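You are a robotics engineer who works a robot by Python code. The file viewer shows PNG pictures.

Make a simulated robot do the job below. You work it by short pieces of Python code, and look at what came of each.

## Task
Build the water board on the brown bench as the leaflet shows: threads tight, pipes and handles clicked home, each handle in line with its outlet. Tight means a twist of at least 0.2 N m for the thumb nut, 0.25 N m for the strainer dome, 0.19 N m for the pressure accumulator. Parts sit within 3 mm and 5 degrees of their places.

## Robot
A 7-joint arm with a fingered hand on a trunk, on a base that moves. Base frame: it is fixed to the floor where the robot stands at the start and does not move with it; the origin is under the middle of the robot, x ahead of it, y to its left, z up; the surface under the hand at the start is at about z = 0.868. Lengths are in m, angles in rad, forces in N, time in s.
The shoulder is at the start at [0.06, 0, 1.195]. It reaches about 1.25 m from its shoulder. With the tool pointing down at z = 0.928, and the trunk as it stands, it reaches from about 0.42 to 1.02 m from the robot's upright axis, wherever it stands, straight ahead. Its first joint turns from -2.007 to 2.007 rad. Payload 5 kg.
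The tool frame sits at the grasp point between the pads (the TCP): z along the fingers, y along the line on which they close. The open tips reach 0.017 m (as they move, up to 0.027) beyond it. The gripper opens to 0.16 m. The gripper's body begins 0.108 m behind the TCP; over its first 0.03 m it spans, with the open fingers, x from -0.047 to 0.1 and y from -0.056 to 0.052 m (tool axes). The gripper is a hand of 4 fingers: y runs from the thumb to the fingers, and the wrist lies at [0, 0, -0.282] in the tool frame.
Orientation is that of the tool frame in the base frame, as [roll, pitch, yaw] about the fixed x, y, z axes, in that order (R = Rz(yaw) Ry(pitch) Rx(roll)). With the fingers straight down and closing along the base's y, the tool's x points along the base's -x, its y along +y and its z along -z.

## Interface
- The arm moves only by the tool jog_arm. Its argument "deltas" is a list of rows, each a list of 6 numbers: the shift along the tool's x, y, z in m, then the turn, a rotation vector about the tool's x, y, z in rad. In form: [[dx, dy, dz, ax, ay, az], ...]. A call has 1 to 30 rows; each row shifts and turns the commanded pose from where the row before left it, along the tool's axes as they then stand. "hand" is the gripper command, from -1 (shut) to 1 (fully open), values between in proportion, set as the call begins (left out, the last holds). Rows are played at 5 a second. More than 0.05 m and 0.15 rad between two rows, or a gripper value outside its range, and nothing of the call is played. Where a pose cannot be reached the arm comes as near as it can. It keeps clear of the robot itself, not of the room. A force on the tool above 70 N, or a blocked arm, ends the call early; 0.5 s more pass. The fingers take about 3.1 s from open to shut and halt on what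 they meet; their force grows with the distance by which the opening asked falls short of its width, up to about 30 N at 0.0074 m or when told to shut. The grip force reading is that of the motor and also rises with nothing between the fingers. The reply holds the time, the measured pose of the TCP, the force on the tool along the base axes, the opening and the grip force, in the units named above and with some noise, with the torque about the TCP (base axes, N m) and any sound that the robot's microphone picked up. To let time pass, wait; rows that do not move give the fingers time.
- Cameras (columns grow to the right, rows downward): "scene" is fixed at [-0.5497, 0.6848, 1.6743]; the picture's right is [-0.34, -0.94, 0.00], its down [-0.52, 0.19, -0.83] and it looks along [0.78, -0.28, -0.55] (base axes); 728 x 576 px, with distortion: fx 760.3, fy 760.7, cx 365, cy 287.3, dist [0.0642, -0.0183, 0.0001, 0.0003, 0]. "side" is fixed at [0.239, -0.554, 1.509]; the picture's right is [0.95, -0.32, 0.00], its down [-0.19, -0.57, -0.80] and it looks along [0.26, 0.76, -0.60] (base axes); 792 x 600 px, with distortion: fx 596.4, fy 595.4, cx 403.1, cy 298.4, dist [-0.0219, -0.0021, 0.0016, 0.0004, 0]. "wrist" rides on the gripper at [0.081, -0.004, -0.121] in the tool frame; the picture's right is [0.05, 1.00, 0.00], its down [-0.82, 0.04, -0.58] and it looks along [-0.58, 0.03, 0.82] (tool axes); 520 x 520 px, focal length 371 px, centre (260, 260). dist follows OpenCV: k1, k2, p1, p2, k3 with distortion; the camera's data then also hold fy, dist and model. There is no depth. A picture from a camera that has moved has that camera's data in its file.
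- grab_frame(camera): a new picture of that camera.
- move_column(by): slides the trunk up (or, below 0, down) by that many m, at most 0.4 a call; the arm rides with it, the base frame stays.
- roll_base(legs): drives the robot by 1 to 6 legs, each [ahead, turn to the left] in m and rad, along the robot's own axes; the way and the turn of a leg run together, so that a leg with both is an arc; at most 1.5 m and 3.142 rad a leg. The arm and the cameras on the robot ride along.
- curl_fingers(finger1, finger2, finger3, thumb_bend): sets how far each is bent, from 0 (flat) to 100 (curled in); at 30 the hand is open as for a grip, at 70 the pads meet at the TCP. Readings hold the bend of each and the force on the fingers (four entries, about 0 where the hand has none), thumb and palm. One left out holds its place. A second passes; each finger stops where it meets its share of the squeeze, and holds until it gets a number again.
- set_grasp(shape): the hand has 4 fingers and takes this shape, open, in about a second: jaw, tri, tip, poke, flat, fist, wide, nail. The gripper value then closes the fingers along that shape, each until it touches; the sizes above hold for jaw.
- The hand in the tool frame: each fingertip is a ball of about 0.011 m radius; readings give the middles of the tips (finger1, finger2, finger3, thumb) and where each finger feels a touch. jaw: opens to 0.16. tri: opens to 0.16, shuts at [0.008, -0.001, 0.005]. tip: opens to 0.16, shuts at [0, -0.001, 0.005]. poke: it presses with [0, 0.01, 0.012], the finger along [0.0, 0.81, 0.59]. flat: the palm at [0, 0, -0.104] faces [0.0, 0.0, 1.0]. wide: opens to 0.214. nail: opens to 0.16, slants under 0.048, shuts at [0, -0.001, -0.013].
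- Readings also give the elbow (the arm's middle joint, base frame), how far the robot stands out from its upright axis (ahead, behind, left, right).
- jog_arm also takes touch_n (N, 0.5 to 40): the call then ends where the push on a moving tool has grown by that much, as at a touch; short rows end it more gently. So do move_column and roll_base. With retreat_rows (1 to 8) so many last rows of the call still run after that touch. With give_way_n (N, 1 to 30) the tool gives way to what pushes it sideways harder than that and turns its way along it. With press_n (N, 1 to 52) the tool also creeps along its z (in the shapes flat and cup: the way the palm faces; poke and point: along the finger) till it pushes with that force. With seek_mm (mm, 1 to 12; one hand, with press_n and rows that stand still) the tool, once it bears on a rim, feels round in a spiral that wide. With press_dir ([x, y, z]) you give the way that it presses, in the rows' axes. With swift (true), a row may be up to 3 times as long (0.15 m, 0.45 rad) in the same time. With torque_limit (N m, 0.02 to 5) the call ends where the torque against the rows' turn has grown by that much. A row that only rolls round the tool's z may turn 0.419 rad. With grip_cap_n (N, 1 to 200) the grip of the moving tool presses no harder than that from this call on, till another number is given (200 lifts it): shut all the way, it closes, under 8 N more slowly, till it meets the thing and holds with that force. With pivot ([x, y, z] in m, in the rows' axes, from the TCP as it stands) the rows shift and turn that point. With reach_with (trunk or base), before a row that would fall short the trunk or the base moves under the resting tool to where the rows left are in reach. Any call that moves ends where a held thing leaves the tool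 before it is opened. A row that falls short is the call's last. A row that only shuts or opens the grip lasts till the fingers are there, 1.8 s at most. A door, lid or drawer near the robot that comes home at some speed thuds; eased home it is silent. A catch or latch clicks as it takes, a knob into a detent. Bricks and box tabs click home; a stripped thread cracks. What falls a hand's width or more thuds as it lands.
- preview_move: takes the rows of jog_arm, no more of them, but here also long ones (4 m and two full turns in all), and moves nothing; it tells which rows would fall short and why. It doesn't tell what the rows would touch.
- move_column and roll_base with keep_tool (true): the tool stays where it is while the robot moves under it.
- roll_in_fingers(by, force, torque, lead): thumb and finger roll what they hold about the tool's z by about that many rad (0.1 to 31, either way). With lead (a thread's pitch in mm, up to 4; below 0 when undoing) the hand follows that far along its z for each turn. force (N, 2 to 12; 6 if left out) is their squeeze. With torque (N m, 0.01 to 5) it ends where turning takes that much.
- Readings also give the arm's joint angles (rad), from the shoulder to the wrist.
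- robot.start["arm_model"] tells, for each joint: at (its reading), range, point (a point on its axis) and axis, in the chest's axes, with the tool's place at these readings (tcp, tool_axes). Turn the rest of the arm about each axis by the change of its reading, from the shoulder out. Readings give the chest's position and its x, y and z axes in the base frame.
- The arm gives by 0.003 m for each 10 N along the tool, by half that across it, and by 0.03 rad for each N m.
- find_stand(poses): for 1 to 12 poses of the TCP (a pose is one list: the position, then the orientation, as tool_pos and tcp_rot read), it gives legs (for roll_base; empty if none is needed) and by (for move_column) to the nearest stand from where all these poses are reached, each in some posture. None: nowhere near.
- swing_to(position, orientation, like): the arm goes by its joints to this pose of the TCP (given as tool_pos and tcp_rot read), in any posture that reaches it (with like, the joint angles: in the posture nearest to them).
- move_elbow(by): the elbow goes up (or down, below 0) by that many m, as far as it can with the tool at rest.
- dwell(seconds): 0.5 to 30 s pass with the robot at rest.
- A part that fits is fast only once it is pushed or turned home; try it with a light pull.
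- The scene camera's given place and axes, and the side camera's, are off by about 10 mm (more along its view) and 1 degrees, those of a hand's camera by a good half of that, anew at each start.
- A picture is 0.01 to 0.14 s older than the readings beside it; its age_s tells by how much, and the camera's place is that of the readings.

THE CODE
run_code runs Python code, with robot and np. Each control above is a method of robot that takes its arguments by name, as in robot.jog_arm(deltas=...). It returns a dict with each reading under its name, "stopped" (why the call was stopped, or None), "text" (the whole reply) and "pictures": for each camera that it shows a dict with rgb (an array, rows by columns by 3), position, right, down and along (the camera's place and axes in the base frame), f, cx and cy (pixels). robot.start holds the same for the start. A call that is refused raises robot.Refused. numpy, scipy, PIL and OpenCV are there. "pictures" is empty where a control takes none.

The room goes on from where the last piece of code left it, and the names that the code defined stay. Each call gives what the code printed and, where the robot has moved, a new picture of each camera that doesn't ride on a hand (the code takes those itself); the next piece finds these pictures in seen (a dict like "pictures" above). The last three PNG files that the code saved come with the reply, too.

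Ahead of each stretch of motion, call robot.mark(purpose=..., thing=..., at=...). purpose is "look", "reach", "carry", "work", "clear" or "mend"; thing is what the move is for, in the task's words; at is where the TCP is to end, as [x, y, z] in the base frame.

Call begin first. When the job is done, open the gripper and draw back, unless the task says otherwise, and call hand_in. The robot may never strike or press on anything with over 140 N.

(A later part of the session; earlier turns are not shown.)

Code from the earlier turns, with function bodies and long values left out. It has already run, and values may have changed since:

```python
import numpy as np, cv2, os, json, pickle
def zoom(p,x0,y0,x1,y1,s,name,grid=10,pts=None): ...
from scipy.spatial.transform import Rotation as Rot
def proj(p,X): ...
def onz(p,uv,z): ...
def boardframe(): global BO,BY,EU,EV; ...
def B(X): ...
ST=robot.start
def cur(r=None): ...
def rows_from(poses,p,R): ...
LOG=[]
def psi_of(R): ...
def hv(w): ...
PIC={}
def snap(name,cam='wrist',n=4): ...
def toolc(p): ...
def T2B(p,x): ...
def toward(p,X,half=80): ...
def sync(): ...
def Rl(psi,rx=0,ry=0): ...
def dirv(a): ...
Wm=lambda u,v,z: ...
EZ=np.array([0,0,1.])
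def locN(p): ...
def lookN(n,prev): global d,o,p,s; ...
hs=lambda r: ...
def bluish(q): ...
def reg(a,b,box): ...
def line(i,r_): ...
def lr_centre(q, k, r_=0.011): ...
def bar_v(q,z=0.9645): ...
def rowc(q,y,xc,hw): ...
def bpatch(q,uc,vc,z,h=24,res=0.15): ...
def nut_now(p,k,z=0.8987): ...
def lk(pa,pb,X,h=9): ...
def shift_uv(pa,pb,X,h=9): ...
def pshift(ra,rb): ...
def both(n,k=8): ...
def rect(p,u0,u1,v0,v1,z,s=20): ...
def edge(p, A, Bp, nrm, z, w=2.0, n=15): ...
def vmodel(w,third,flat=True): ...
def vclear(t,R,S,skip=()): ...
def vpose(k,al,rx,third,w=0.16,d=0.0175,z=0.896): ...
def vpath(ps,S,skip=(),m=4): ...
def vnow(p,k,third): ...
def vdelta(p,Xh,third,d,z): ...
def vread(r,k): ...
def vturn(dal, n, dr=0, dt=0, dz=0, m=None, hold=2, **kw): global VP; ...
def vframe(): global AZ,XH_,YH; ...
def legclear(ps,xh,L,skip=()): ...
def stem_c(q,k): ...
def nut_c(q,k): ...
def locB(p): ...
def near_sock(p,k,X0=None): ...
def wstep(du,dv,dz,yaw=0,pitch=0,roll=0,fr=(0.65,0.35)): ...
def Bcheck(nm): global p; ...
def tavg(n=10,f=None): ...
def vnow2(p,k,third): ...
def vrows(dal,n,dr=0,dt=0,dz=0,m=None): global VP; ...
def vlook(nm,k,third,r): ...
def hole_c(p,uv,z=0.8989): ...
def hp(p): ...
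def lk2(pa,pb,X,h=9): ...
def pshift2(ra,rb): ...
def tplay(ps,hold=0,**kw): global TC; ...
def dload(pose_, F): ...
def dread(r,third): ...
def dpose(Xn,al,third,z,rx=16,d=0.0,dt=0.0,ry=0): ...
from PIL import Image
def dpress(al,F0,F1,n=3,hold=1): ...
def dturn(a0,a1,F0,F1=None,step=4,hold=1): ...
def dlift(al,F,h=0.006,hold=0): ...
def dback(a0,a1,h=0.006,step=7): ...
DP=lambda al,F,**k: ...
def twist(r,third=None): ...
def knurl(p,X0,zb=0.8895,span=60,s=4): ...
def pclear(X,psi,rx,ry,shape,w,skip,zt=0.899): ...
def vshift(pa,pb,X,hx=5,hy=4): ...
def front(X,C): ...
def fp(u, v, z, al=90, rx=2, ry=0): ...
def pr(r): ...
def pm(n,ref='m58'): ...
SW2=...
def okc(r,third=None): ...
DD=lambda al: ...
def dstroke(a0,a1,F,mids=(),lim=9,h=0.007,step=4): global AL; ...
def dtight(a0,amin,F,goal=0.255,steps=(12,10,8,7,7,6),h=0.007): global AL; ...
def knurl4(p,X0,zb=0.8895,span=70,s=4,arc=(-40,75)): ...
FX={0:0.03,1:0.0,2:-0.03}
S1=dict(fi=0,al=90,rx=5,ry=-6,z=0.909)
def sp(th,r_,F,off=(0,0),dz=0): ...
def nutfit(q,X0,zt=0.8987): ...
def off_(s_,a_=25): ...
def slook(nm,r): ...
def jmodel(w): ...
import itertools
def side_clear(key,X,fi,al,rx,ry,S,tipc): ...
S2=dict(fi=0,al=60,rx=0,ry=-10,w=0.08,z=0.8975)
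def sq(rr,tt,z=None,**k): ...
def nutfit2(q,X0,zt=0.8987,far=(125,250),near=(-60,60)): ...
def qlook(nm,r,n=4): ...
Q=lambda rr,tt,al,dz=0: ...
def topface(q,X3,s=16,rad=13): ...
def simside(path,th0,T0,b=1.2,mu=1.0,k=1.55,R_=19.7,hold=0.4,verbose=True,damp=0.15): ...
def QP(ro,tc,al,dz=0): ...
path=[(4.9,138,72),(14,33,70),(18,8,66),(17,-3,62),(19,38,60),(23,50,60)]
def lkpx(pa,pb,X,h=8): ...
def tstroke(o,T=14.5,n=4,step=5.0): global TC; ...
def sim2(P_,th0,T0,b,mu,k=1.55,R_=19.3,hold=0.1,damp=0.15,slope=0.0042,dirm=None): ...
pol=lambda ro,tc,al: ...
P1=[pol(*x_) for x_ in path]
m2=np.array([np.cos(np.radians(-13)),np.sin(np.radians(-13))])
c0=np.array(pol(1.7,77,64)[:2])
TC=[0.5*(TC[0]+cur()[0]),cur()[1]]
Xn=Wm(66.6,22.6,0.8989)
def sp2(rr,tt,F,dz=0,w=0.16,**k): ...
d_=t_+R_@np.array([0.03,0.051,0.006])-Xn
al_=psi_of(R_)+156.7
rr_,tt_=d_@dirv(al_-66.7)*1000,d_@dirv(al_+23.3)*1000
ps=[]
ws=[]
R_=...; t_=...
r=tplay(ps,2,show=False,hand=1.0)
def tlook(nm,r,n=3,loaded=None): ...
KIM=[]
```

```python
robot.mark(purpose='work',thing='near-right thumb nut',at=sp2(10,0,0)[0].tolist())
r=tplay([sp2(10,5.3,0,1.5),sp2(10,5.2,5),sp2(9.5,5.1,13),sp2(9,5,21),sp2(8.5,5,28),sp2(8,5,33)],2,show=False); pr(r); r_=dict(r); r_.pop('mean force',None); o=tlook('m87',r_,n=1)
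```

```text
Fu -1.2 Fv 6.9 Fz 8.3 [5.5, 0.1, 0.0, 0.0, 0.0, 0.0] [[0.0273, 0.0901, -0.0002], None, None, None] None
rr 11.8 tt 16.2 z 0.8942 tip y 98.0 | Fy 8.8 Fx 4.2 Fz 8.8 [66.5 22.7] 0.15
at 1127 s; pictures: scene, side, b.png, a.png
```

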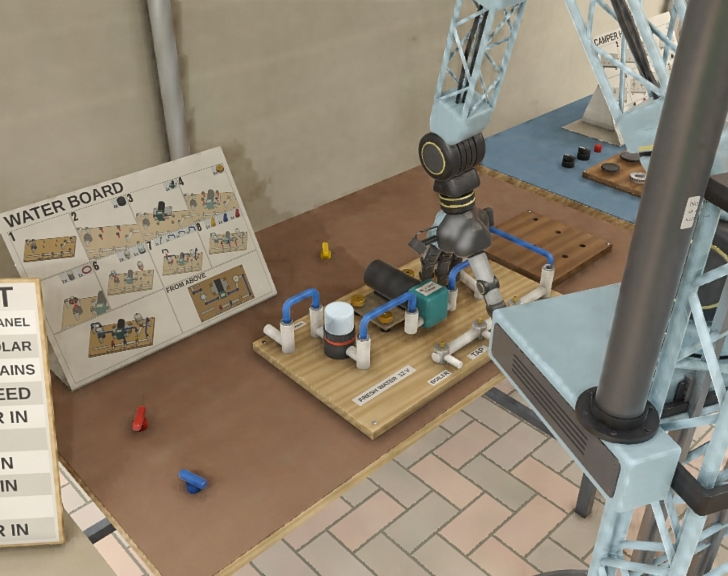

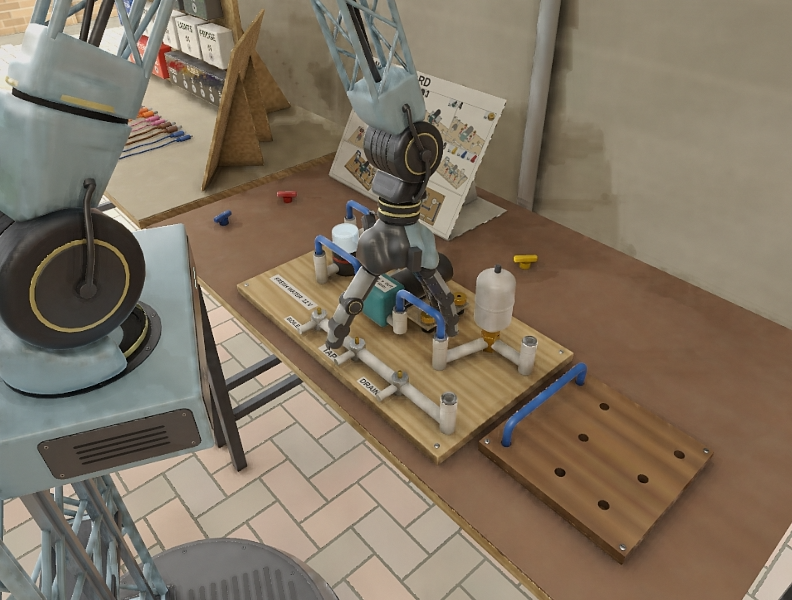

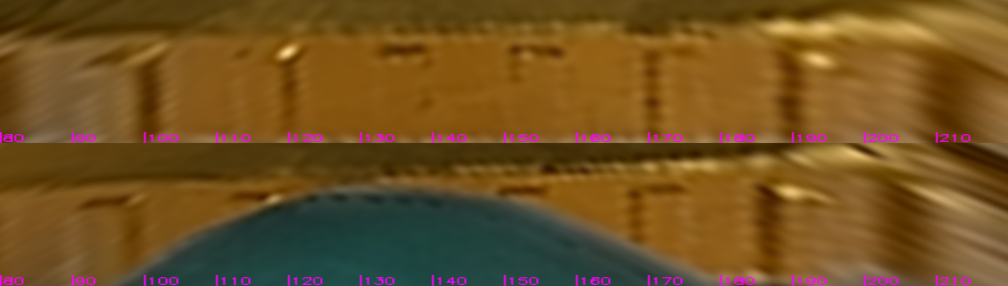

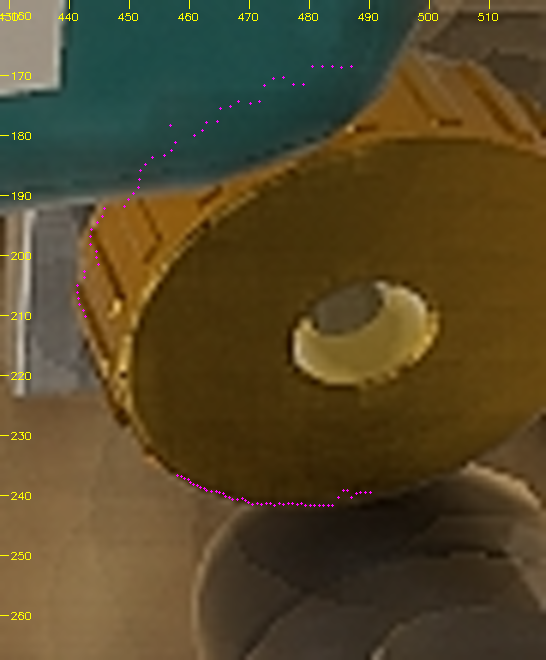

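```python
robot.mark(purpose='mend',thing='lift the finger off the pump plate',at=sp2(12,6,0,8)[0].tolist())
r=tplay([sp2(11,6,20),sp2(15,7,8),sp2(17,8,0,2),sp2(15,7,0,9)],2,show=False,hand=1.0); pr(r); print(r['fingertips']); pm('m88','m63')
for i in list(range(112,158))+list(range(167,182)):
    e=LOG[i]; F=np.array(e['wrist_force']); R_=Rot.from_euler('xyz',e['tcp_rot']).as_matrix()
    print(line(i,e),'lean(%.0f,%.0f)'%(-np.degrees(R_[:,2]@EU),-np.degrees(R_[:,2]@EV)),'Fuv(%.0f,%.0f)'%(F@EU,F@EV),[round(x) for x in e['finger forces'][:5]])
```

```text
Fu 0.3 Fv 0.0 Fz -0.1 [0.0, 0.0, 0.1, 0.1, 0.0, 0.0] None None
[[0.0295, 0.0883, 0.0067], [0.0003, 0.0905, 0.0071], [-0.0295, 0.0913, 0.0074], [0.0002, -0.0912, 0.0037]]
[-0.48 -0.64  0.9 ] [-0.07 -0.5   0.99] [-0.17 -0.5   0.98] [-0.12 -0.5   0.99] [ 0.07 -0.03  0.99] [-0.07 -0.01  0.99]
112 t374 (-66,22,908) psi83 tilt0 tip w22 g6 F-0 Tz0.03  lean(-0,-0) Fuv(-1,-2) [0, 7, 0, 0, 6]
113 t376 (-66,24,959) psi83 tilt0 tip w30 g0 F0 Tz0.01  lean(-0,-0) Fuv(-0,0) [0, 0, 0, 0, 0]
114 t379 (-41,-25,954) psi140 tilt20 tip w160 g0 F-0 Tz0.01  lean(-9,18) Fuv(-0,0) [0, 0, 0, 0, 0]
115 t381 (-51,-33,939) psi140 tilt20 tip w160 g0 F1 Tz0.02  lean(-9,17) Fuv(-1,1) [0, 0, 0, 0, 0]
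116 t387 (-36,-39,938) psi141 tilt20 tip w160 g0 F-1 Tz0.33  lean(-9,17) Fuv(-7,6) [0, 0, 0, 0, 8]
117 t387 (-35,-37,937) psi140 tilt20 tip w160 g0 F-1 Tz0.28  lean(-9,17) Fuv(-8,7) [0, 0, 0, 0, 10]
118 t388 (-33,-35,938) psi140 tilt19 tip w160 g0 F-1 Tz0.17  lean(-8,17) Fuv(-8,10) [0, 0, 0, 0, 12]
119 t394 (-39,-28,943) psi139 tilt20 tip w160 g0 F1 Tz-0.11  lean(-9,17) Fuv(0,2) [0, 0, 0, 0, 2]
120 t399 (-43,-22,944) psi140 tilt20 tip w160 g0 F-0 Tz-0.03  lean(-9,18) Fuv(1,1) [0, 0, 0, 0, 0]
121 t404 (-43,-23,945) psi140 tilt20 tip w160 g0 F-0 Tz-0.02  lean(-9,18) Fuv(-0,-0) [0, 0, 0, 0, 0]
122 t410 (-42,-23,944) psi140 tilt20 tip w159 g0 F-0 Tz-0.01  lean(-9,18) Fuv(1,0) [0, 0, 0, 0, 0]
123 t415 (-43,-21,945) psi140 tilt20 tip w160 g0 F-1 Tz-0.05  lean(-9,18) Fuv(1,1) [0, 0, 0, 0, 0]
124 t417 (-37,-43,936) psi141 tilt19 tip w160 g0 F3 Tz0.48  lean(-8,17) Fuv(-11,9) [0, 0, 0, 0, 14]
125 t419 (-22,-37,938) psi139 tilt17 tip w159 g0 F11 Tz-0.25  lean(-8,15) Fuv(-3,13) [0, 0, 0, 0, 16]
126 t420 (-39,-30,975) psi140 tilt20 tip w160 g0 F0 Tz-0.02  lean(-9,18) Fuv(0,-0) [0, 0, 0, 0, 0]
127 t424 (-68,19,921) psi99 tilt10 tip w33 g0 F-0 Tz-0.01  lean(-10,3) Fuv(0,-0) [0, 0, 0, 0, 0]
128 t425 (-66,23,906) psi99 tilt10 tip w33 g0 F-0 Tz-0.01  lean(-10,3) Fuv(-1,-0) [0, 0, 0, 0, 0]
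129 t426 (-67,23,905) psi99 tilt10 tip w16 g24 F1 Tz0.01  lean(-10,3) Fuv(-0,-1) [0, 20, 0, 0, 19]
130 t428 (-67,23,905) psi83 tilt10 tip w17 g24 F3 Tz0.16  lean(-9,6) Fuv(2,-1) [0, 22, 0, 0, 22]
131 t430 (-67,23,905) psi101 tilt11 tip w30 g0 F2 Tz-0.02  lean(-10,2) Fuv(2,1) [0, 0, 0, 0, 0]
132 t432 (-67,23,905) psi101 tilt11 tip w13 g24 F2 Tz-0.01  lean(-10,3) Fuv(0,1) [0, 22, 0, 0, 23]
133 t434 (-66,23,904) psi84 tilt11 tip w13 g24 F2 Tz0.14  lean(-9,5) Fuv(2,-0) [0, 22, 0, 0, 23]
134 t436 (-68,22,906) psi101 tilt11 tip w29 g0 F2 Tz-0.04  lean(-10,3) Fuv(1,1) [0, 0, 0, 0, 0]
135 t438 (-68,23,904) psi101 tilt11 tip w15 g24 F-1 Tz-0.12  lean(-10,3) Fuv(1,1) [0, 20, 0, 0, 22]
136 t440 (-68,23,910) psi83 tilt11 tip w13 g24 F18 Tz0.19  lean(-9,5) Fuv(1,-2) [0, 19, 0, 0, 54]
137 t442 (-67,22,905) psi101 tilt11 tip w30 g0 F1 Tz0.01  lean(-10,3) Fuv(1,1) [0, 0, 0, 0, 0]
138 t444 (-67,22,905) psi100 tilt11 tip w15 g24 F1 Tz-0.15  lean(-10,3) Fuv(0,-0) [0, 21, 0, 0, 22]
139 t446 (-66,22,906) psi83 tilt10 tip w14 g24 F3 Tz0.14  lean(-8,5) Fuv(1,2) [0, 21, 0, 0, 23]
140 t449 (-67,21,905) psi106 tilt19 tip w30 g0 F5 Tz0.00  lean(-19,3) Fuv(-0,1) [0, 0, 0, 0, 0]
141 t450 (-67,21,906) psi105 tilt20 tip w18 g18 F1 Tz-0.02  lean(-19,3) Fuv(1,0) [0, 14, 0, 0, 14]
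142 t452 (-67,22,910) psi93 tilt12 tip w15 g16 F13 Tz0.01  lean(-11,4) Fuv(1,-1) [0, 10, 0, 0, 22]
143 t455 (-66,23,906) psi96 tilt3 tip w29 g0 F-0 Tz0.00  lean(-2,1) Fuv(0,-0) [0, 0, 0, 0, 0]
144 t456 (-67,22,904) psi96 tilt2 tip w14 g18 F2 Tz-0.06  lean(-2,1) Fuv(-0,-0) [0, 16, 0, 0, 16]
145 t457 (-67,22,904) psi91 tilt3 tip w14 g18 F0 Tz0.11  lean(-2,2) Fuv(1,-0) [0, 16, 0, 0, 16]
146 t458 (-67,22,904) psi85 tilt2 tip w14 g18 F1 Tz0.01  lean(-2,2) Fuv(1,-1) [0, 16, 0, 0, 16]
147 t460 (-67,24,904) psi80 tilt2 tip w16 g18 F0 Tz0.00  lean(-2,2) Fuv(-0,-0) [0, 15, 0, 0, 15]
148 t462 (-66,23,905) psi96 tilt2 tip w32 g0 F1 Tz0.03  lean(-2,1) Fuv(-0,0) [0, 0, 0, 0, 0]
149 t464 (-66,23,904) psi95 tilt2 tip w16 g18 F1 Tz-0.09  lean(-2,1) Fuv(1,-1) [0, 16, 0, 0, 15]
150 t465 (-66,23,904) psi82 tilt3 tip w16 g18 F1 Tz0.14  lean(-2,2) Fuv(0,-0) [0, 15, 0, 0, 15]
151 t468 (-67,23,907) psi96 tilt3 tip w32 g0 F1 Tz-0.02  lean(-2,2) Fuv(-0,0) [0, 0, 0, 0, 0]
152 t470 (-67,23,907) psi96 tilt3 tip w21 g18 F0 Tz-0.09  lean(-2,1) Fuv(-0,-0) [0, 15, 0, 0, 14]
153 t471 (-67,22,908) psi81 tilt2 tip w20 g18 F6 Tz0.11  lean(-2,2) Fuv(1,-1) [0, 14, 0, 0, 14]
154 t474 (-66,23,906) psi93 tilt3 tip w32 g0 F-1 Tz-0.02  lean(-2,2) Fuv(0,0) [0, 0, 0, 0, 0]
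155 t475 (-66,23,907) psi93 tilt3 tip w20 g30 F1 Tz-0.15  lean(-2,1) Fuv(-0,1) [0, 24, 0, 0, 26]
156 t476 (-68,22,911) psi80 tilt2 tip w17 g30 F16 Tz0.15  lean(-2,2) Fuv(-2,-4) [0, 29, 0, 0, 24]
157 t479 (-69,23,962) psi80 tilt2 tip w31 g0 F-0 Tz-0.02  lean(-2,2) Fuv(0,0) [0, 0, 0, 0, 0]
167 t498 (-418,183,900) psi113 tilt1 tip w41 g0 F-1 Tz0.03  lean(-0,0) Fuv(-0,-0) [0, 0, 0, 0, 0]
168 t500 (-421,182,870) psi113 tilt0 tip w41 g0 F0 Tz0.01  lean(-0,0) Fuv(-0,-0) [0, 0, 0, 0, 0]
169 t502 (-421,182,870) psi113 tilt1 tip w20 g7 F0 Tz0.01  lean(-1,0) Fuv(-1,-1) [0, 6, 0, 0, 6]
170 t507 (67,21,934) psi131 tilt0 tip w20 g7 F-1 Tz0.01  lean(0,-0) Fuv(-1,-0) [0, 6, 0, 0, 6]
171 t508 (68,22,917) psi131 tilt0 tip w20 g7 F-1 Tz0.03  lean(0,-0) Fuv(-1,0) [0, 6, 0, 0, 6]
172 t510 (68,23,909) psi131 tilt0 tip w20 g7 F-0 Tz-0.03 6: the force on the tool chang lean(0,-0) Fuv(-1,-1) [0, 7, 0, 0, 7]
173 t510 (68,22,906) psi127 tilt0 tip w20 g7 F4 Tz0.03  lean(0,-0) Fuv(1,-1) [0, 7, 0, 0, 7]
174 t513 (72,22,963) psi131 tilt0 tip w30 g0 F1 Tz0.02  lean(0,-0) Fuv(-0,0) [0, 0, 0, 0, 0]
175 t517 (12,18,938) psi28 tilt10 tip w160 g0 F0 Tz0.00  lean(10,1) Fuv(1,0) [0, 0, 0, 0, 0]
176 t522 (13,19,928) psi28 tilt10 tip w160 g0 F-1 Tz0.03  lean(10,1) Fuv(-0,-0) [0, 0, 0, 0, 0]
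177 t528 (10,18,928) psi28 tilt10 tip w160 g0 F-0 Tz-0.01  lean(10,1) Fuv(0,-0) [0, 0, 0, 0, 0]
178 t533 (11,19,931) psi28 tilt10 tip w159 g0 F1 Tz0.01  lean(10,1) Fuv(0,0) [0, 0, 0, 0, 0]
179 t538 (11,18,928) psi28 tilt10 tip w160 g0 F0 Tz-0.01  lean(10,1) Fuv(1,-0) [0, 0, 0, 0, 0]
180 t543 (11,19,929) psi28 tilt10 tip w160 g0 F-1 Tz0.00  lean(10,1) Fuv(0,0) [0, 0, 0, 0, 0]
181 t545 (12,19,928) psi28 tilt10 tip w160 g0 F-0 Tz0.02  lean(10,1) Fuv(0,-0) [0, 0, 0, 0, 0]
at 1129 s; pictures: scene, side
```

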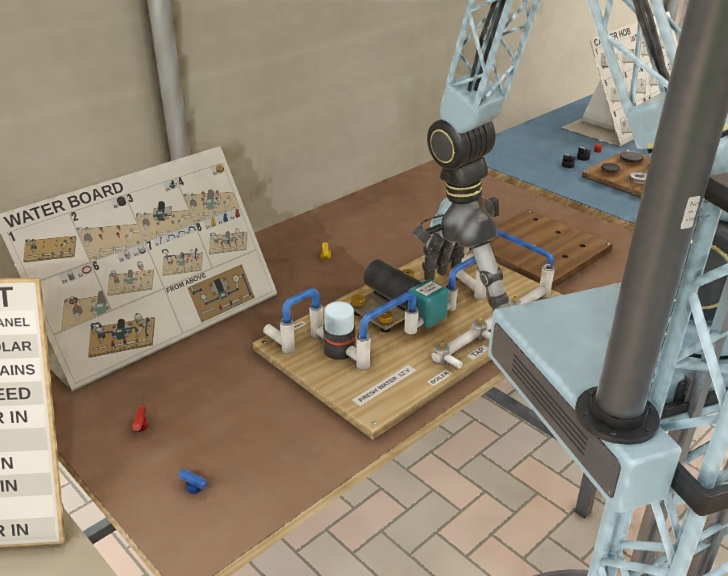

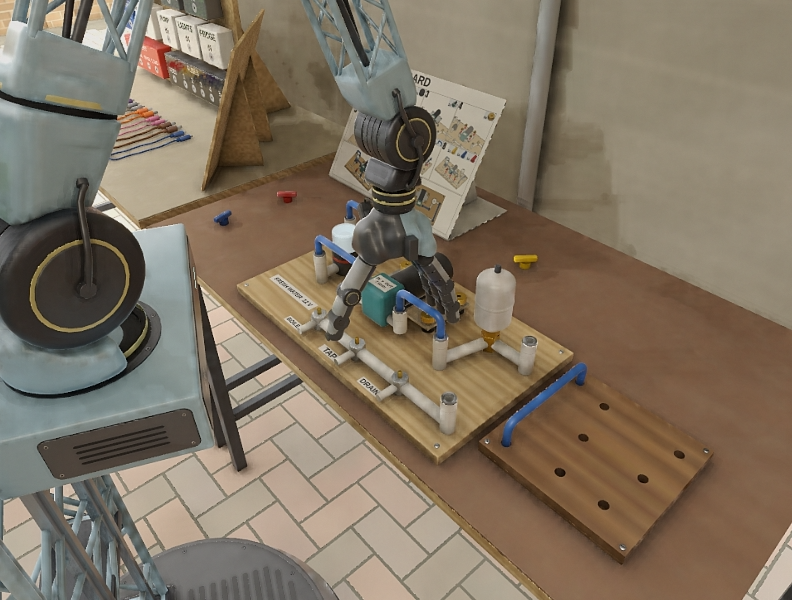

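```python
S2.update(fi=0,al=70,rx=0,ry=-11,w=0.08,z=0.8962,far=(110,200)); Xn=Wm(66.6,22.6,0.8987)
ps=[];ws=[]
for k in range(1,9):
    s_=k/8; w_=max(0.08,0.16-0.0103*k); ws.append(w_); ps.append(sq(14+3*s_,7+5*s_,0.919+0.004*np.sin(np.pi*s_*0.9)-0.003*s_**2,al=74-4*s_,rx=5-4*s_,ry=-6-5*s_,w=w_))
ps+=[sq(20,14,0.909,rx=0.3),sq(21,14.7,0.903)]; ws+=[0.08]*2
print([vclear(t_,R_,jmodel(w_)[0],('stNR','plate'))[:2] for (t_,R_),w_ in zip(ps,ws)], vclear(*sq(21,14.7),jmodel(0.08)[0],('stNR','plate')),vclear(*sq(8,12),jmodel(0.08)[0],('stNR','plate')))
robot.mark(purpose='work',thing='near-right thumb nut',at=sq(16,11)[0].tolist())
vv=min(vclear(t_,R_,jmodel(w_)[0],('stNR','plate'))[0] for (t_,R_),w_ in zip(ps,ws)); assert vv>2
r=tplay(ps,1,show=False,hand=hv(0.08)); pr(r); print(r['fingertips']); KIM=[]; S2['X']=Wm(66,22.6,0.8987); o=qlook('m89',r)
```

```text
[(11.6, 'acc'), (11.8, 'acc'), (11.9, 'acc'), (12.1, 'acc'), (12.2, 'acc'), (12.4, 'acc'), (12.5, 'acc'), (12.3, 'pR'), (8.9, 'pR'), (7.8, 'pR')] (7.8, 'pR', (0, -53, 4)) (9.0, 'v2', (0, -53, 4))
Fu -0.5 Fv -0.3 Fz -0.1 [0.0, 0.0, 0.0, 0.0, 0.0, 0.0] None None
[[0.0295, 0.0503, 0.0064], [0.0004, 0.0497, 0.0061], [-0.0301, 0.0502, 0.0061], [-0.0001, -0.0525, 0.004]]
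tip angle 109 r 25.5 z 0.9033 y 50.3 | N -0.2 Ft 0.6 Fz -0.1 twist(F) 0.007 twist(T) -0.026 [66.1 22.9] 0.17
at 1132 s; pictures: scene, side, b.png, a.png
```

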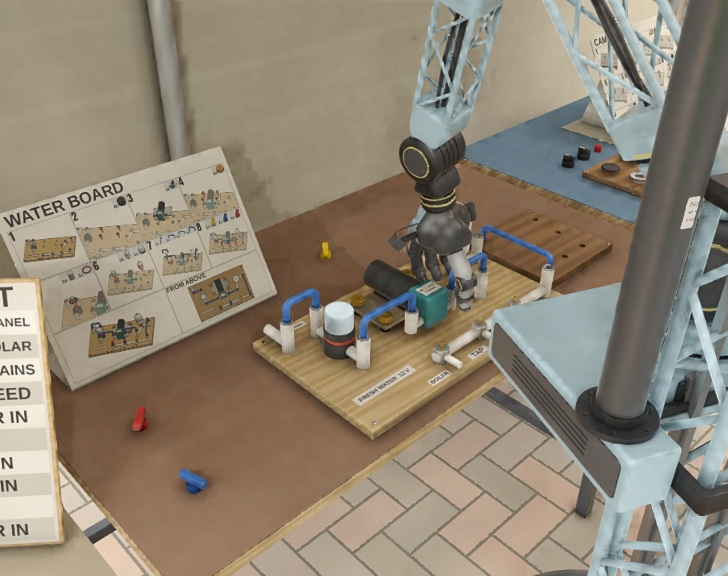

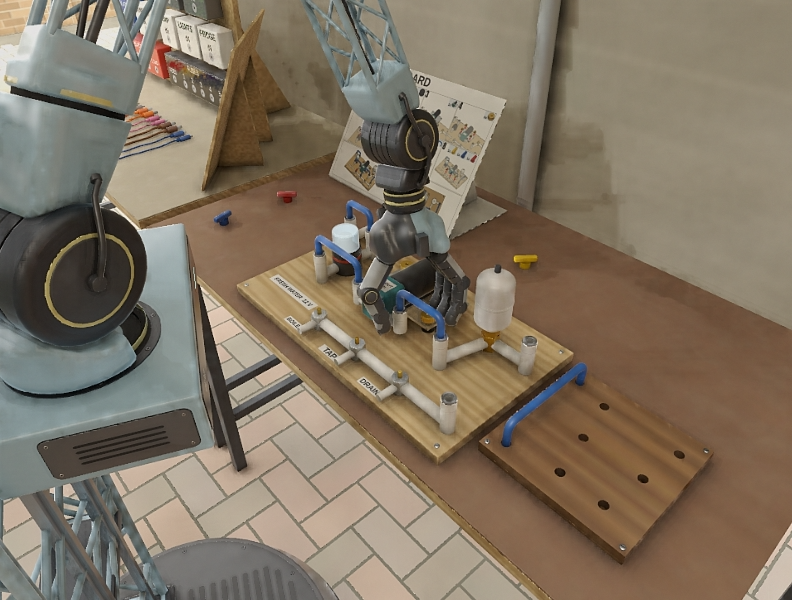

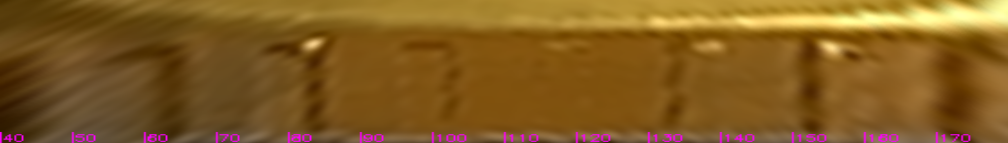

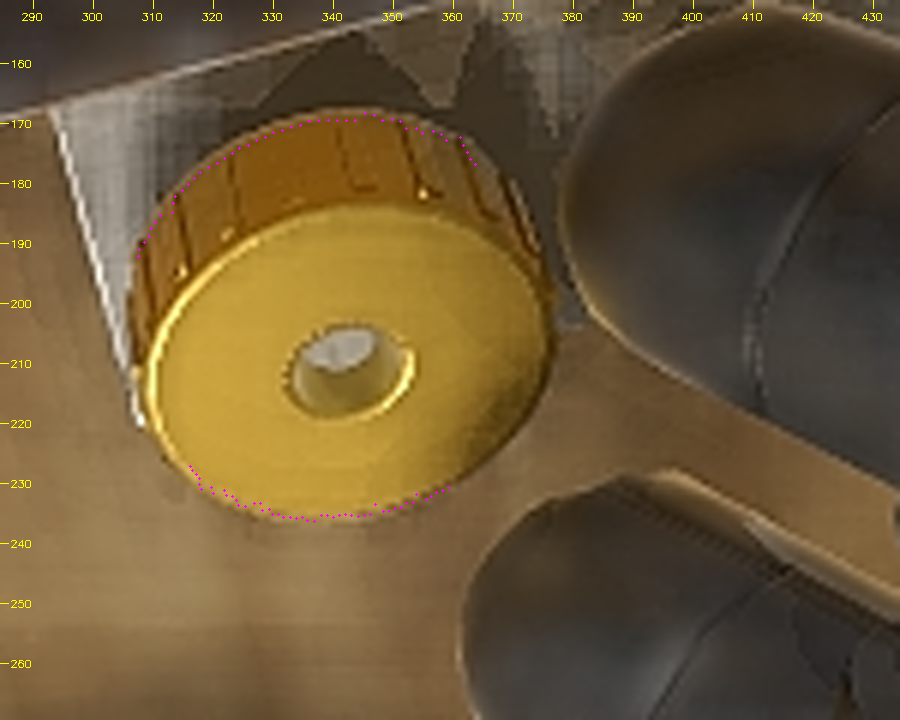

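```python
OFF=[1.2,-1.5]
QT=lambda rr,tt,al,dz=0: Q(rr+OFF[0],tt+OFF[1],al,dz)
S2['z']=0.8965
ps=[QT(20.5,14,70,3),QT(19,13,70),QT(13,11,70),QT(7.5,8.5,70),QT(3.6,6,70),QT(3.6,5,70),QT(3.6,4,70),QT(3.6,3,70),QT(3.6,2,70),QT(3.6,1.2,70)]; CQ=np.array([3.6,1.2,70])
r=tplay(ps,2,show=False); pr(r)
def qstate(nm,r):
    o=qlook(nm,r,n=2); F=np.array(r.get('mean force',r['wrist_force'])); o['M']=np.hypot(F@EU,F@EV); o['Fd']=np.degrees(np.arctan2(F@EV,F@EU))
    print('M %.1f dir %.0f delta %.0f  lever %.1f'%(o['M'],o['Fd'],o['Fd']-o['th'],o['tw']/o['M']*1000),np.round(r['wrist_force'],1),r['time']); return o
o=qstate('m90',r)
```

```text
Fu -10.0 Fv 21.8 Fz -1.2 [23.3, 0.0, 0.0, 0.1, 0.1, 0.1] [[0.0283, 0.05, 0.0071], None, None, None] None
tip angle 89 r 20.6 z 0.8972 y 56.9 | N 21.7 Ft 10.3 Fz -1.2 twist(F) 0.126 twist(T) 0.098 [66. 22.] 0.1
M 24.0 dir 115 delta 26  lever 4.1 [17.2 17.7 -0.5] 1134.5
at 1134 s; pictures: scene, side, b.png, a.png
```

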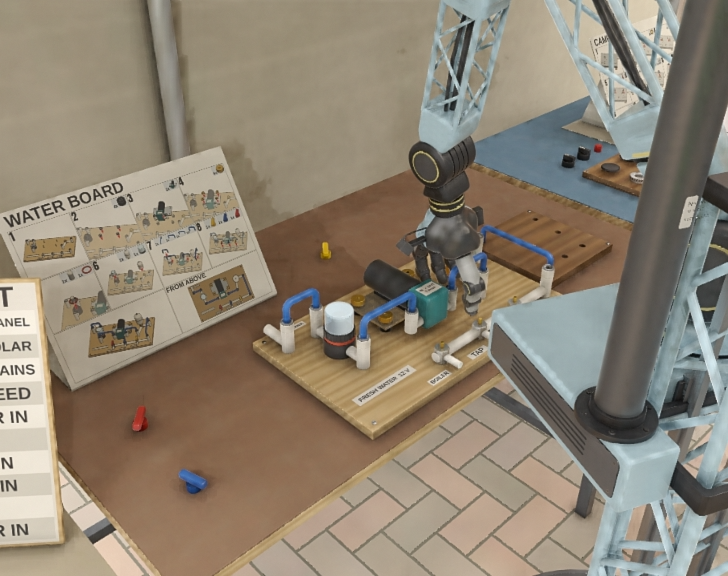

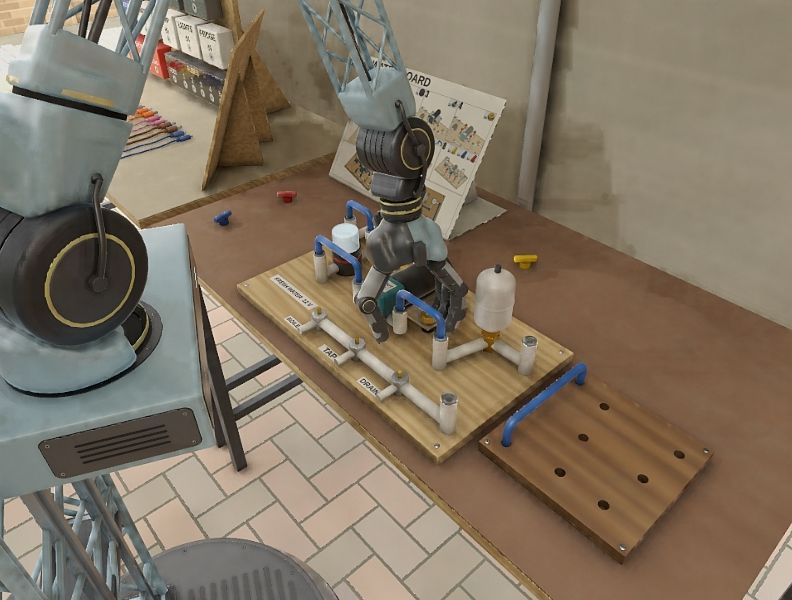

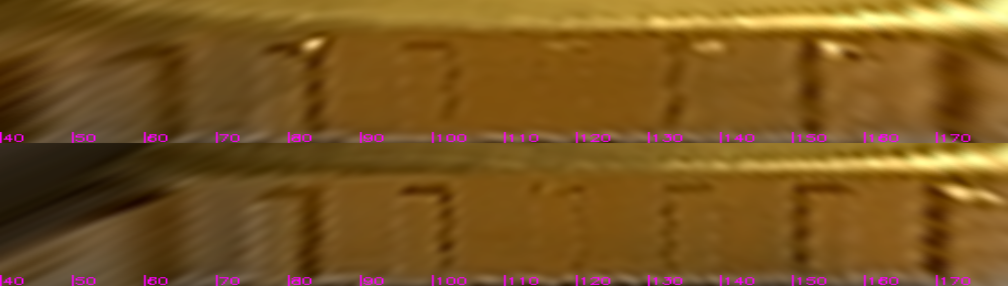

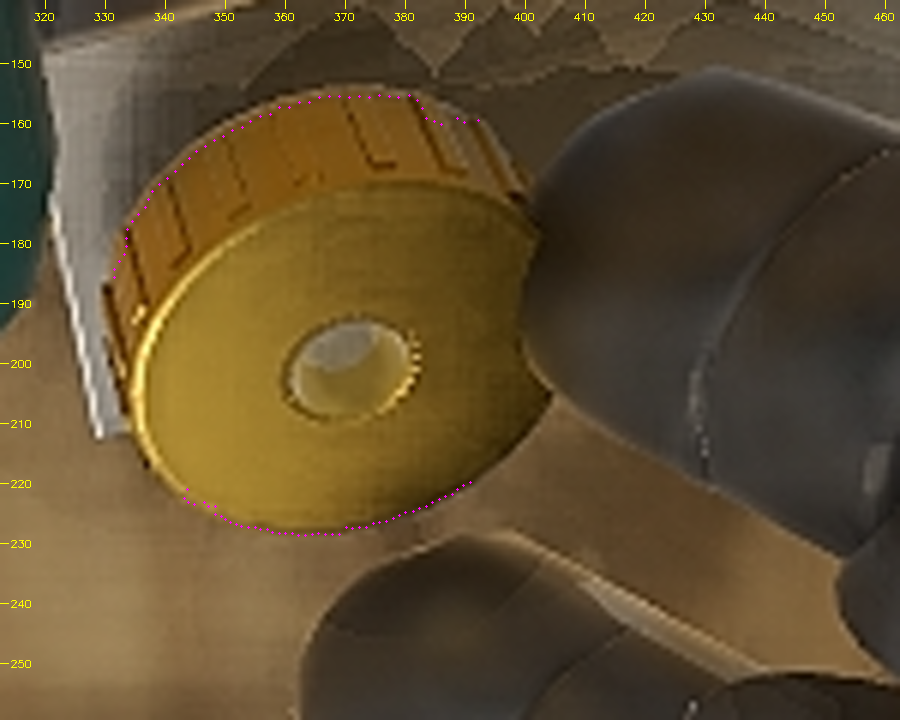

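```python
import time
time.sleep(1.0); KIM=KIM[:1]; o=qstate('m91',r); print(proj(PIC['m90'],nutfit2(PIC['m90'],S2['X'],far=(110,200))[0]),proj(PIC['m91'],nutfit2(PIC['m91'],S2['X'],far=(110,200))[0]))
```

```text
tip angle 89 r 20.6 z 0.8972 y 56.9 | N 21.7 Ft 10.4 Fz -1.2 twist(F) 0.127 twist(T) 0.098 [65.9 22. ] 0.12
M 24.0 dir 115 delta 26  lever 4.1 [17.2 17.7 -0.5] 1134.5
[370.853 201.939] [370.891  201.9104]
at 1134 s; pictures: b.png, a.png
```

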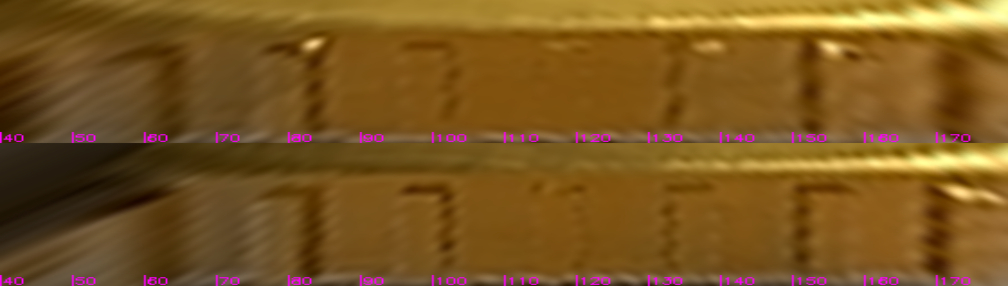

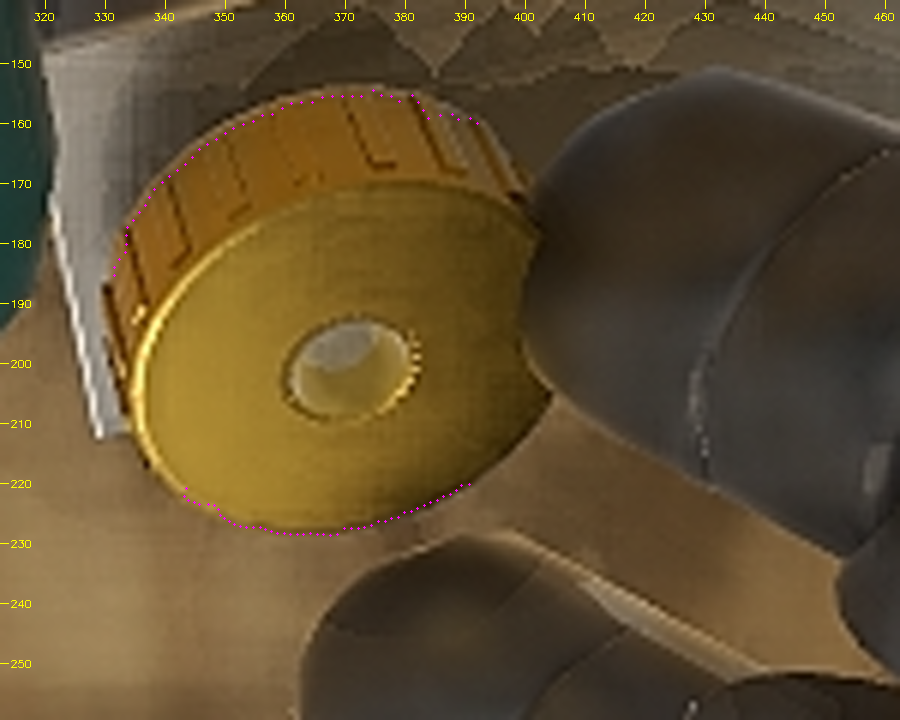

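```python
def qstep(drr,dtt,dal=0,n=3,hold=2,nm='mq'):
    global CQ,r
    ps=[QT(*(CQ+np.array([drr,dtt,dal])*np.array([min(1,1.5*k/n),k/n,k/n]))) for k in range(1,n+1)]; CQ=CQ+[drr,dtt,dal]
    r=tplay(ps,hold,show=False); pr(r); print(CQ); return qstate(nm,r)
o=qstep(-2.5,-1.8,0,n=3,hold=3,nm='m92')
```

```text
Fu -9.4 Fv 31.3 Fz -2.0 [31.7, 0.0, 0.0, 0.0, 0.0, 0.0] [[0.0277, 0.0485, 0.0068], None, None, None] None
[ 1.1 -0.6 70. ]
tip angle 93 r 19.9 z 0.8994 y 55.6 | N 31.7 Ft 7.9 Fz -2.0 twist(F) 0.096 twist(T) 0.031 [67.3 22.7] 0.09
M 32.7 dir 107 delta 14  lever 0.9 [25.7 21.9 -0.7] 1135.9
at 1136 s; pictures: scene, side, b.png, a.png
```

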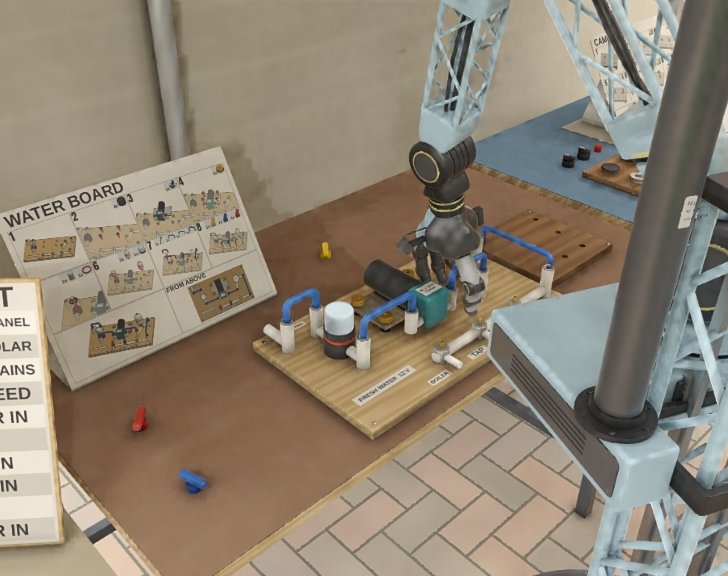

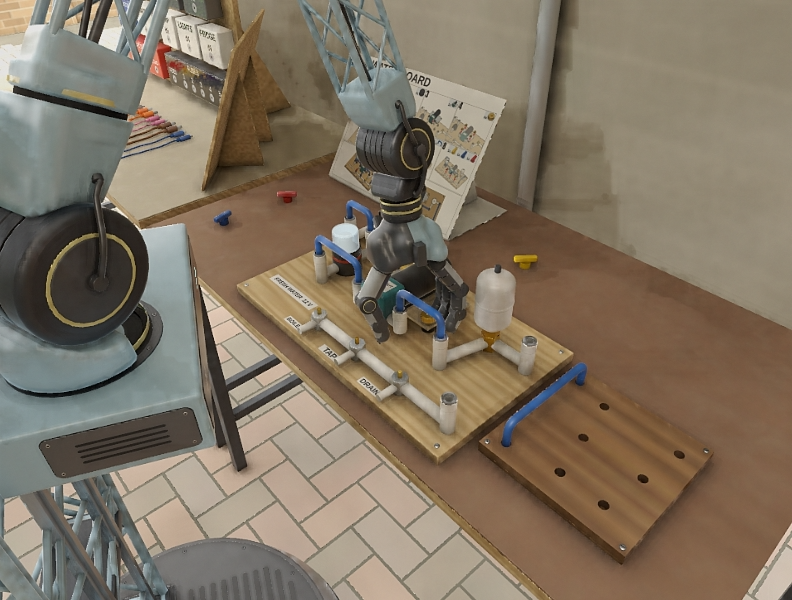

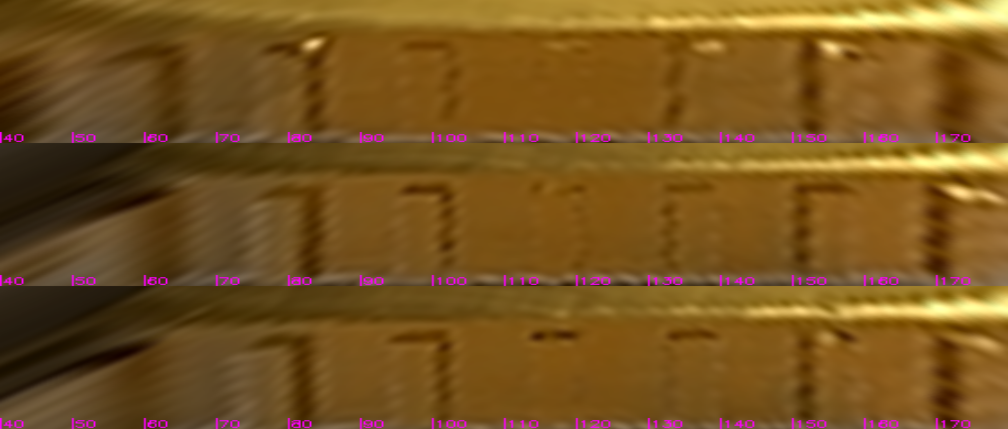

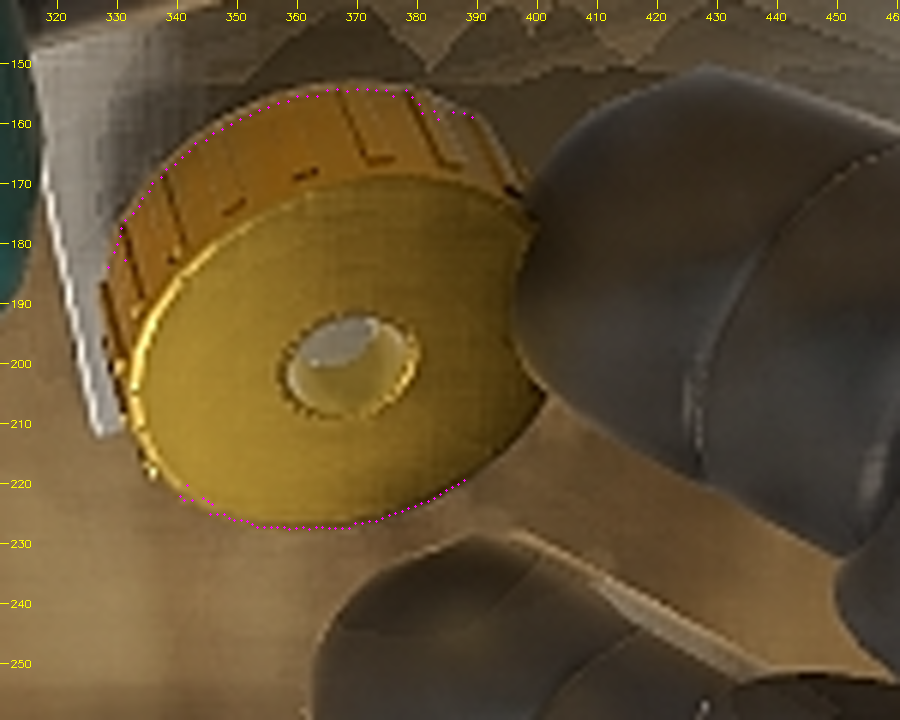

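```python
ZH=[0.8972,0.8994,0.8983]
def qstate(nm,r):
    o=qlook(nm,r,n=2); q=PIC[nm]; F=np.array(r.get('mean force',r['wrist_force'])); fi=S2['fi']
    ZH.append(o['z']); tip=np.array(r['fingertips'][fi]); tip[0]=FX[fi]; c=T2B(q,tip); X4=onz(q,proj(q,S2['X']),c[2]+0.8987-np.mean(ZH[-5:])); d_=B(c)-B(X4)
    o['th']=np.degrees(np.arctan2(d_[1],d_[0])); o['r']=np.hypot(*d_[:2]); o['M']=np.hypot(F@EU,F@EV); o['Fd']=np.degrees(np.arctan2(F@EV,F@EU)); dl=o['Fd']-o['th']
    o['tw']=(np.array(r['ft_torque'])-np.cross(X4-toolc(q)[0],F))[2]
    print('=> th %.1f r %.1f M %.1f dir %.0f delta %.0f  twist: T %.3f  cyl %.3f  poly %.3f'%(o['th'],o['r'],o['M'],o['Fd'],dl,o['tw'],o['M']*np.sin(np.radians(dl))*0.0122,o['M']*(o['r']*np.sin(np.radians(dl))-2.05)/1000),'px',np.round(proj(q,S2['X']),1),r['time']); return o
o=qstep(0,-3,0,n=2,hold=2,nm='m93')
```

```text
Fu 0.6 Fv 29.8 Fz -1.0 [28.8, 0.0, 0.0, 0.0, 0.0, 0.0] [[0.0302, 0.049, 0.0062], None, None, None] None
[ 1.1 -3.6 70. ]
tip angle 68 r 19.5 z 0.8995 y 55.6 | N 27.8 Ft 10.7 Fz -1.0 twist(F) 0.131 twist(T) 0.171 [65.7 22.7] 0.11
=> th 66.0 r 19.9 M 29.8 dir 89 delta 23  twist: T 0.192  cyl 0.141  poly 0.169 px [371.5 181.7] 1136.8
at 1137 s; pictures: scene, side, b.png, a.png
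```

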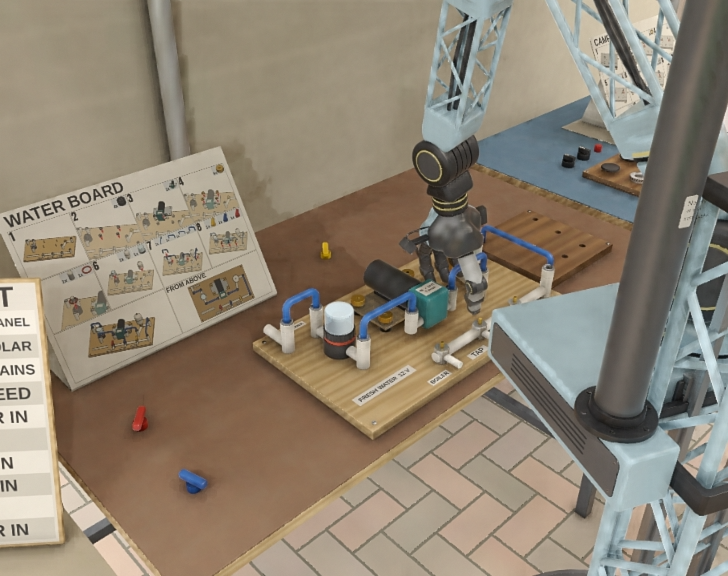

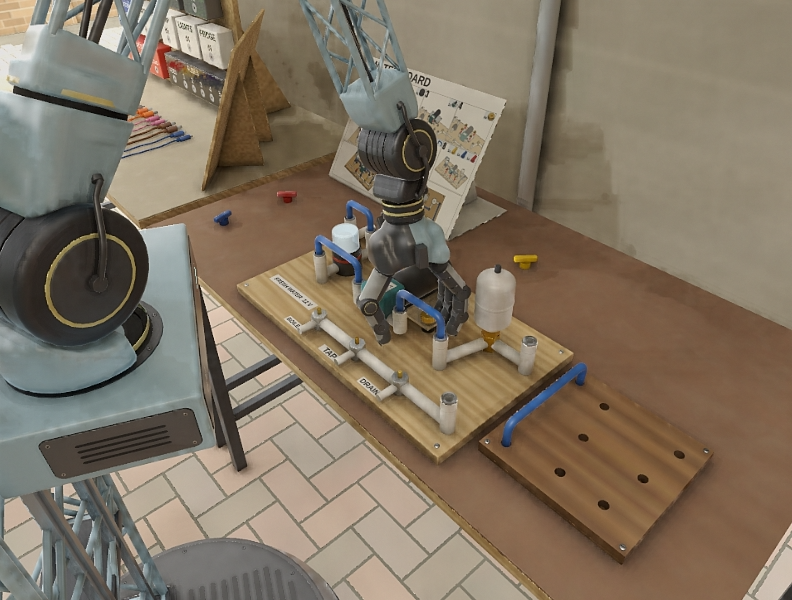

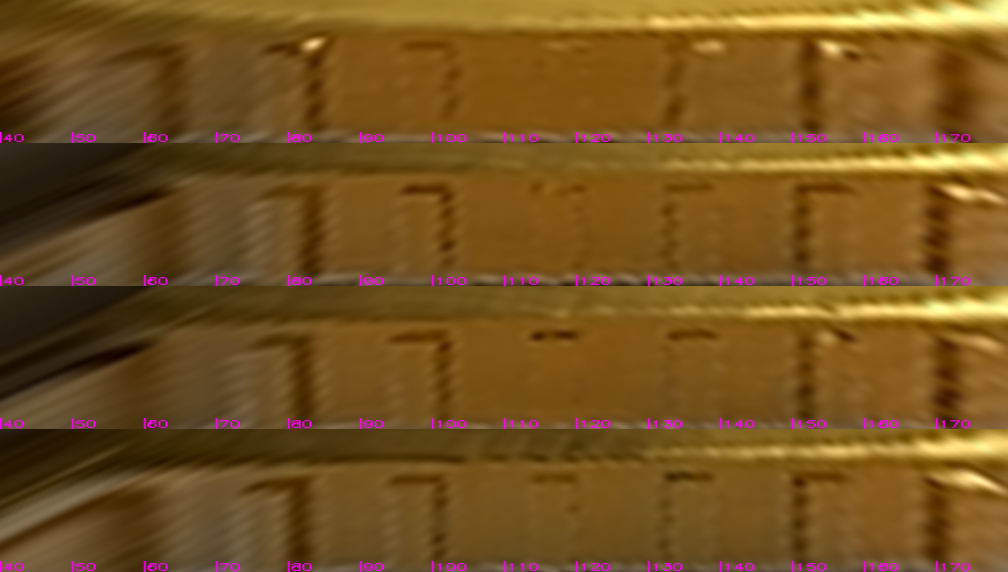

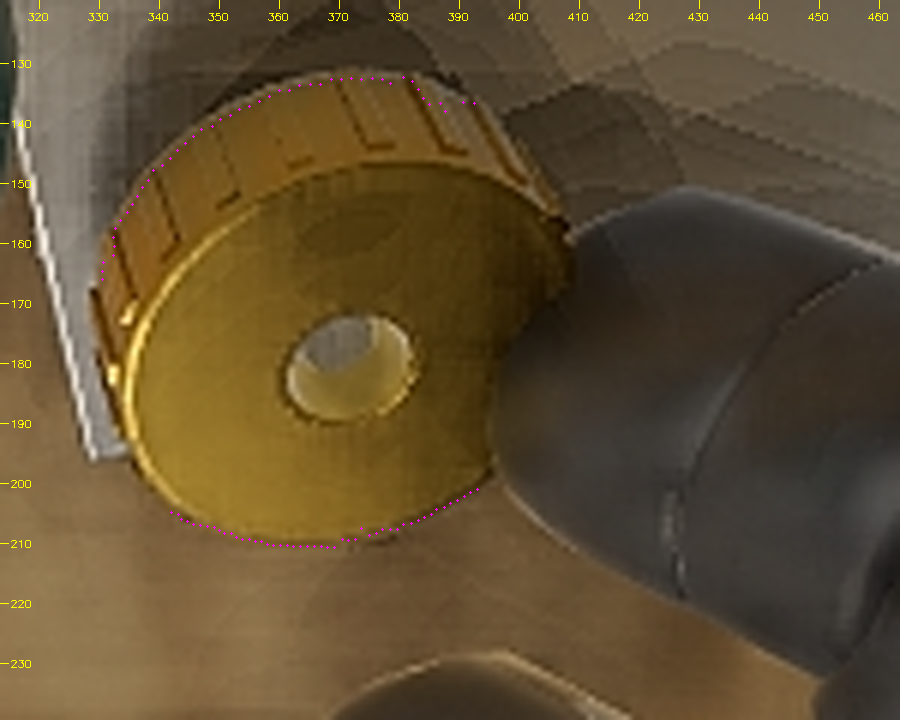

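```python
pm('m93','m63')
ps=[QT(*x_) for x_ in [(4,-1.5,70),(8,0,70),(12,1,70.5),(15,3,71),(17,6,72),(17,9.5,73),(16,12.5,74),(12,13,74),(8,12,74),(4.5,10,74),(3,8,74),(2.5,6,74)]]; CQ=np.array([2.5,6,74])
print([vclear(*q_,jmodel(0.08)[0],('stNR','plate'))[:2] for q_ in ps[3:8]])
r=tplay(ps,3,show=False); pr(r); KIM=KIM[-2:]; o=qstate('m94',r)
```

```text
[-0.49 -0.67  0.89] [-0.12 -0.5   0.98] [ 0.   -0.39  0.98] [-0.11 -0.5   0.99] [-0.03 -0.12  0.98] [-0.06 -0.01  0.96]
[(6.5, 'acc'), (6.9, 'acc'), (8.9, 'acc'), (11.5, 'acc'), (14.7, 'acc')]
Fu -13.9 Fv 24.1 Fz -0.1 [27.7, 0.8, 0.0, 0.0, 0.0, 0.0] [[0.0255, 0.0463, 0.0068], [0.0061, 0.046, 0.0094], None, None] None
tip angle 121 r 18.9 z 0.8977 y 50.9 | N 27.8 Ft -0.5 Fz -0.1 twist(F) -0.006 twist(T) -0.004 [65.1 22.5] 0.18
=> th 122.6 r 19.0 M 27.8 dir 120 delta -3  twist: T -0.021  cyl -0.015  poly -0.081 px [366.3 216.2] 1139.9
at 1140 s; pictures: scene, side, b.png, a.png
```

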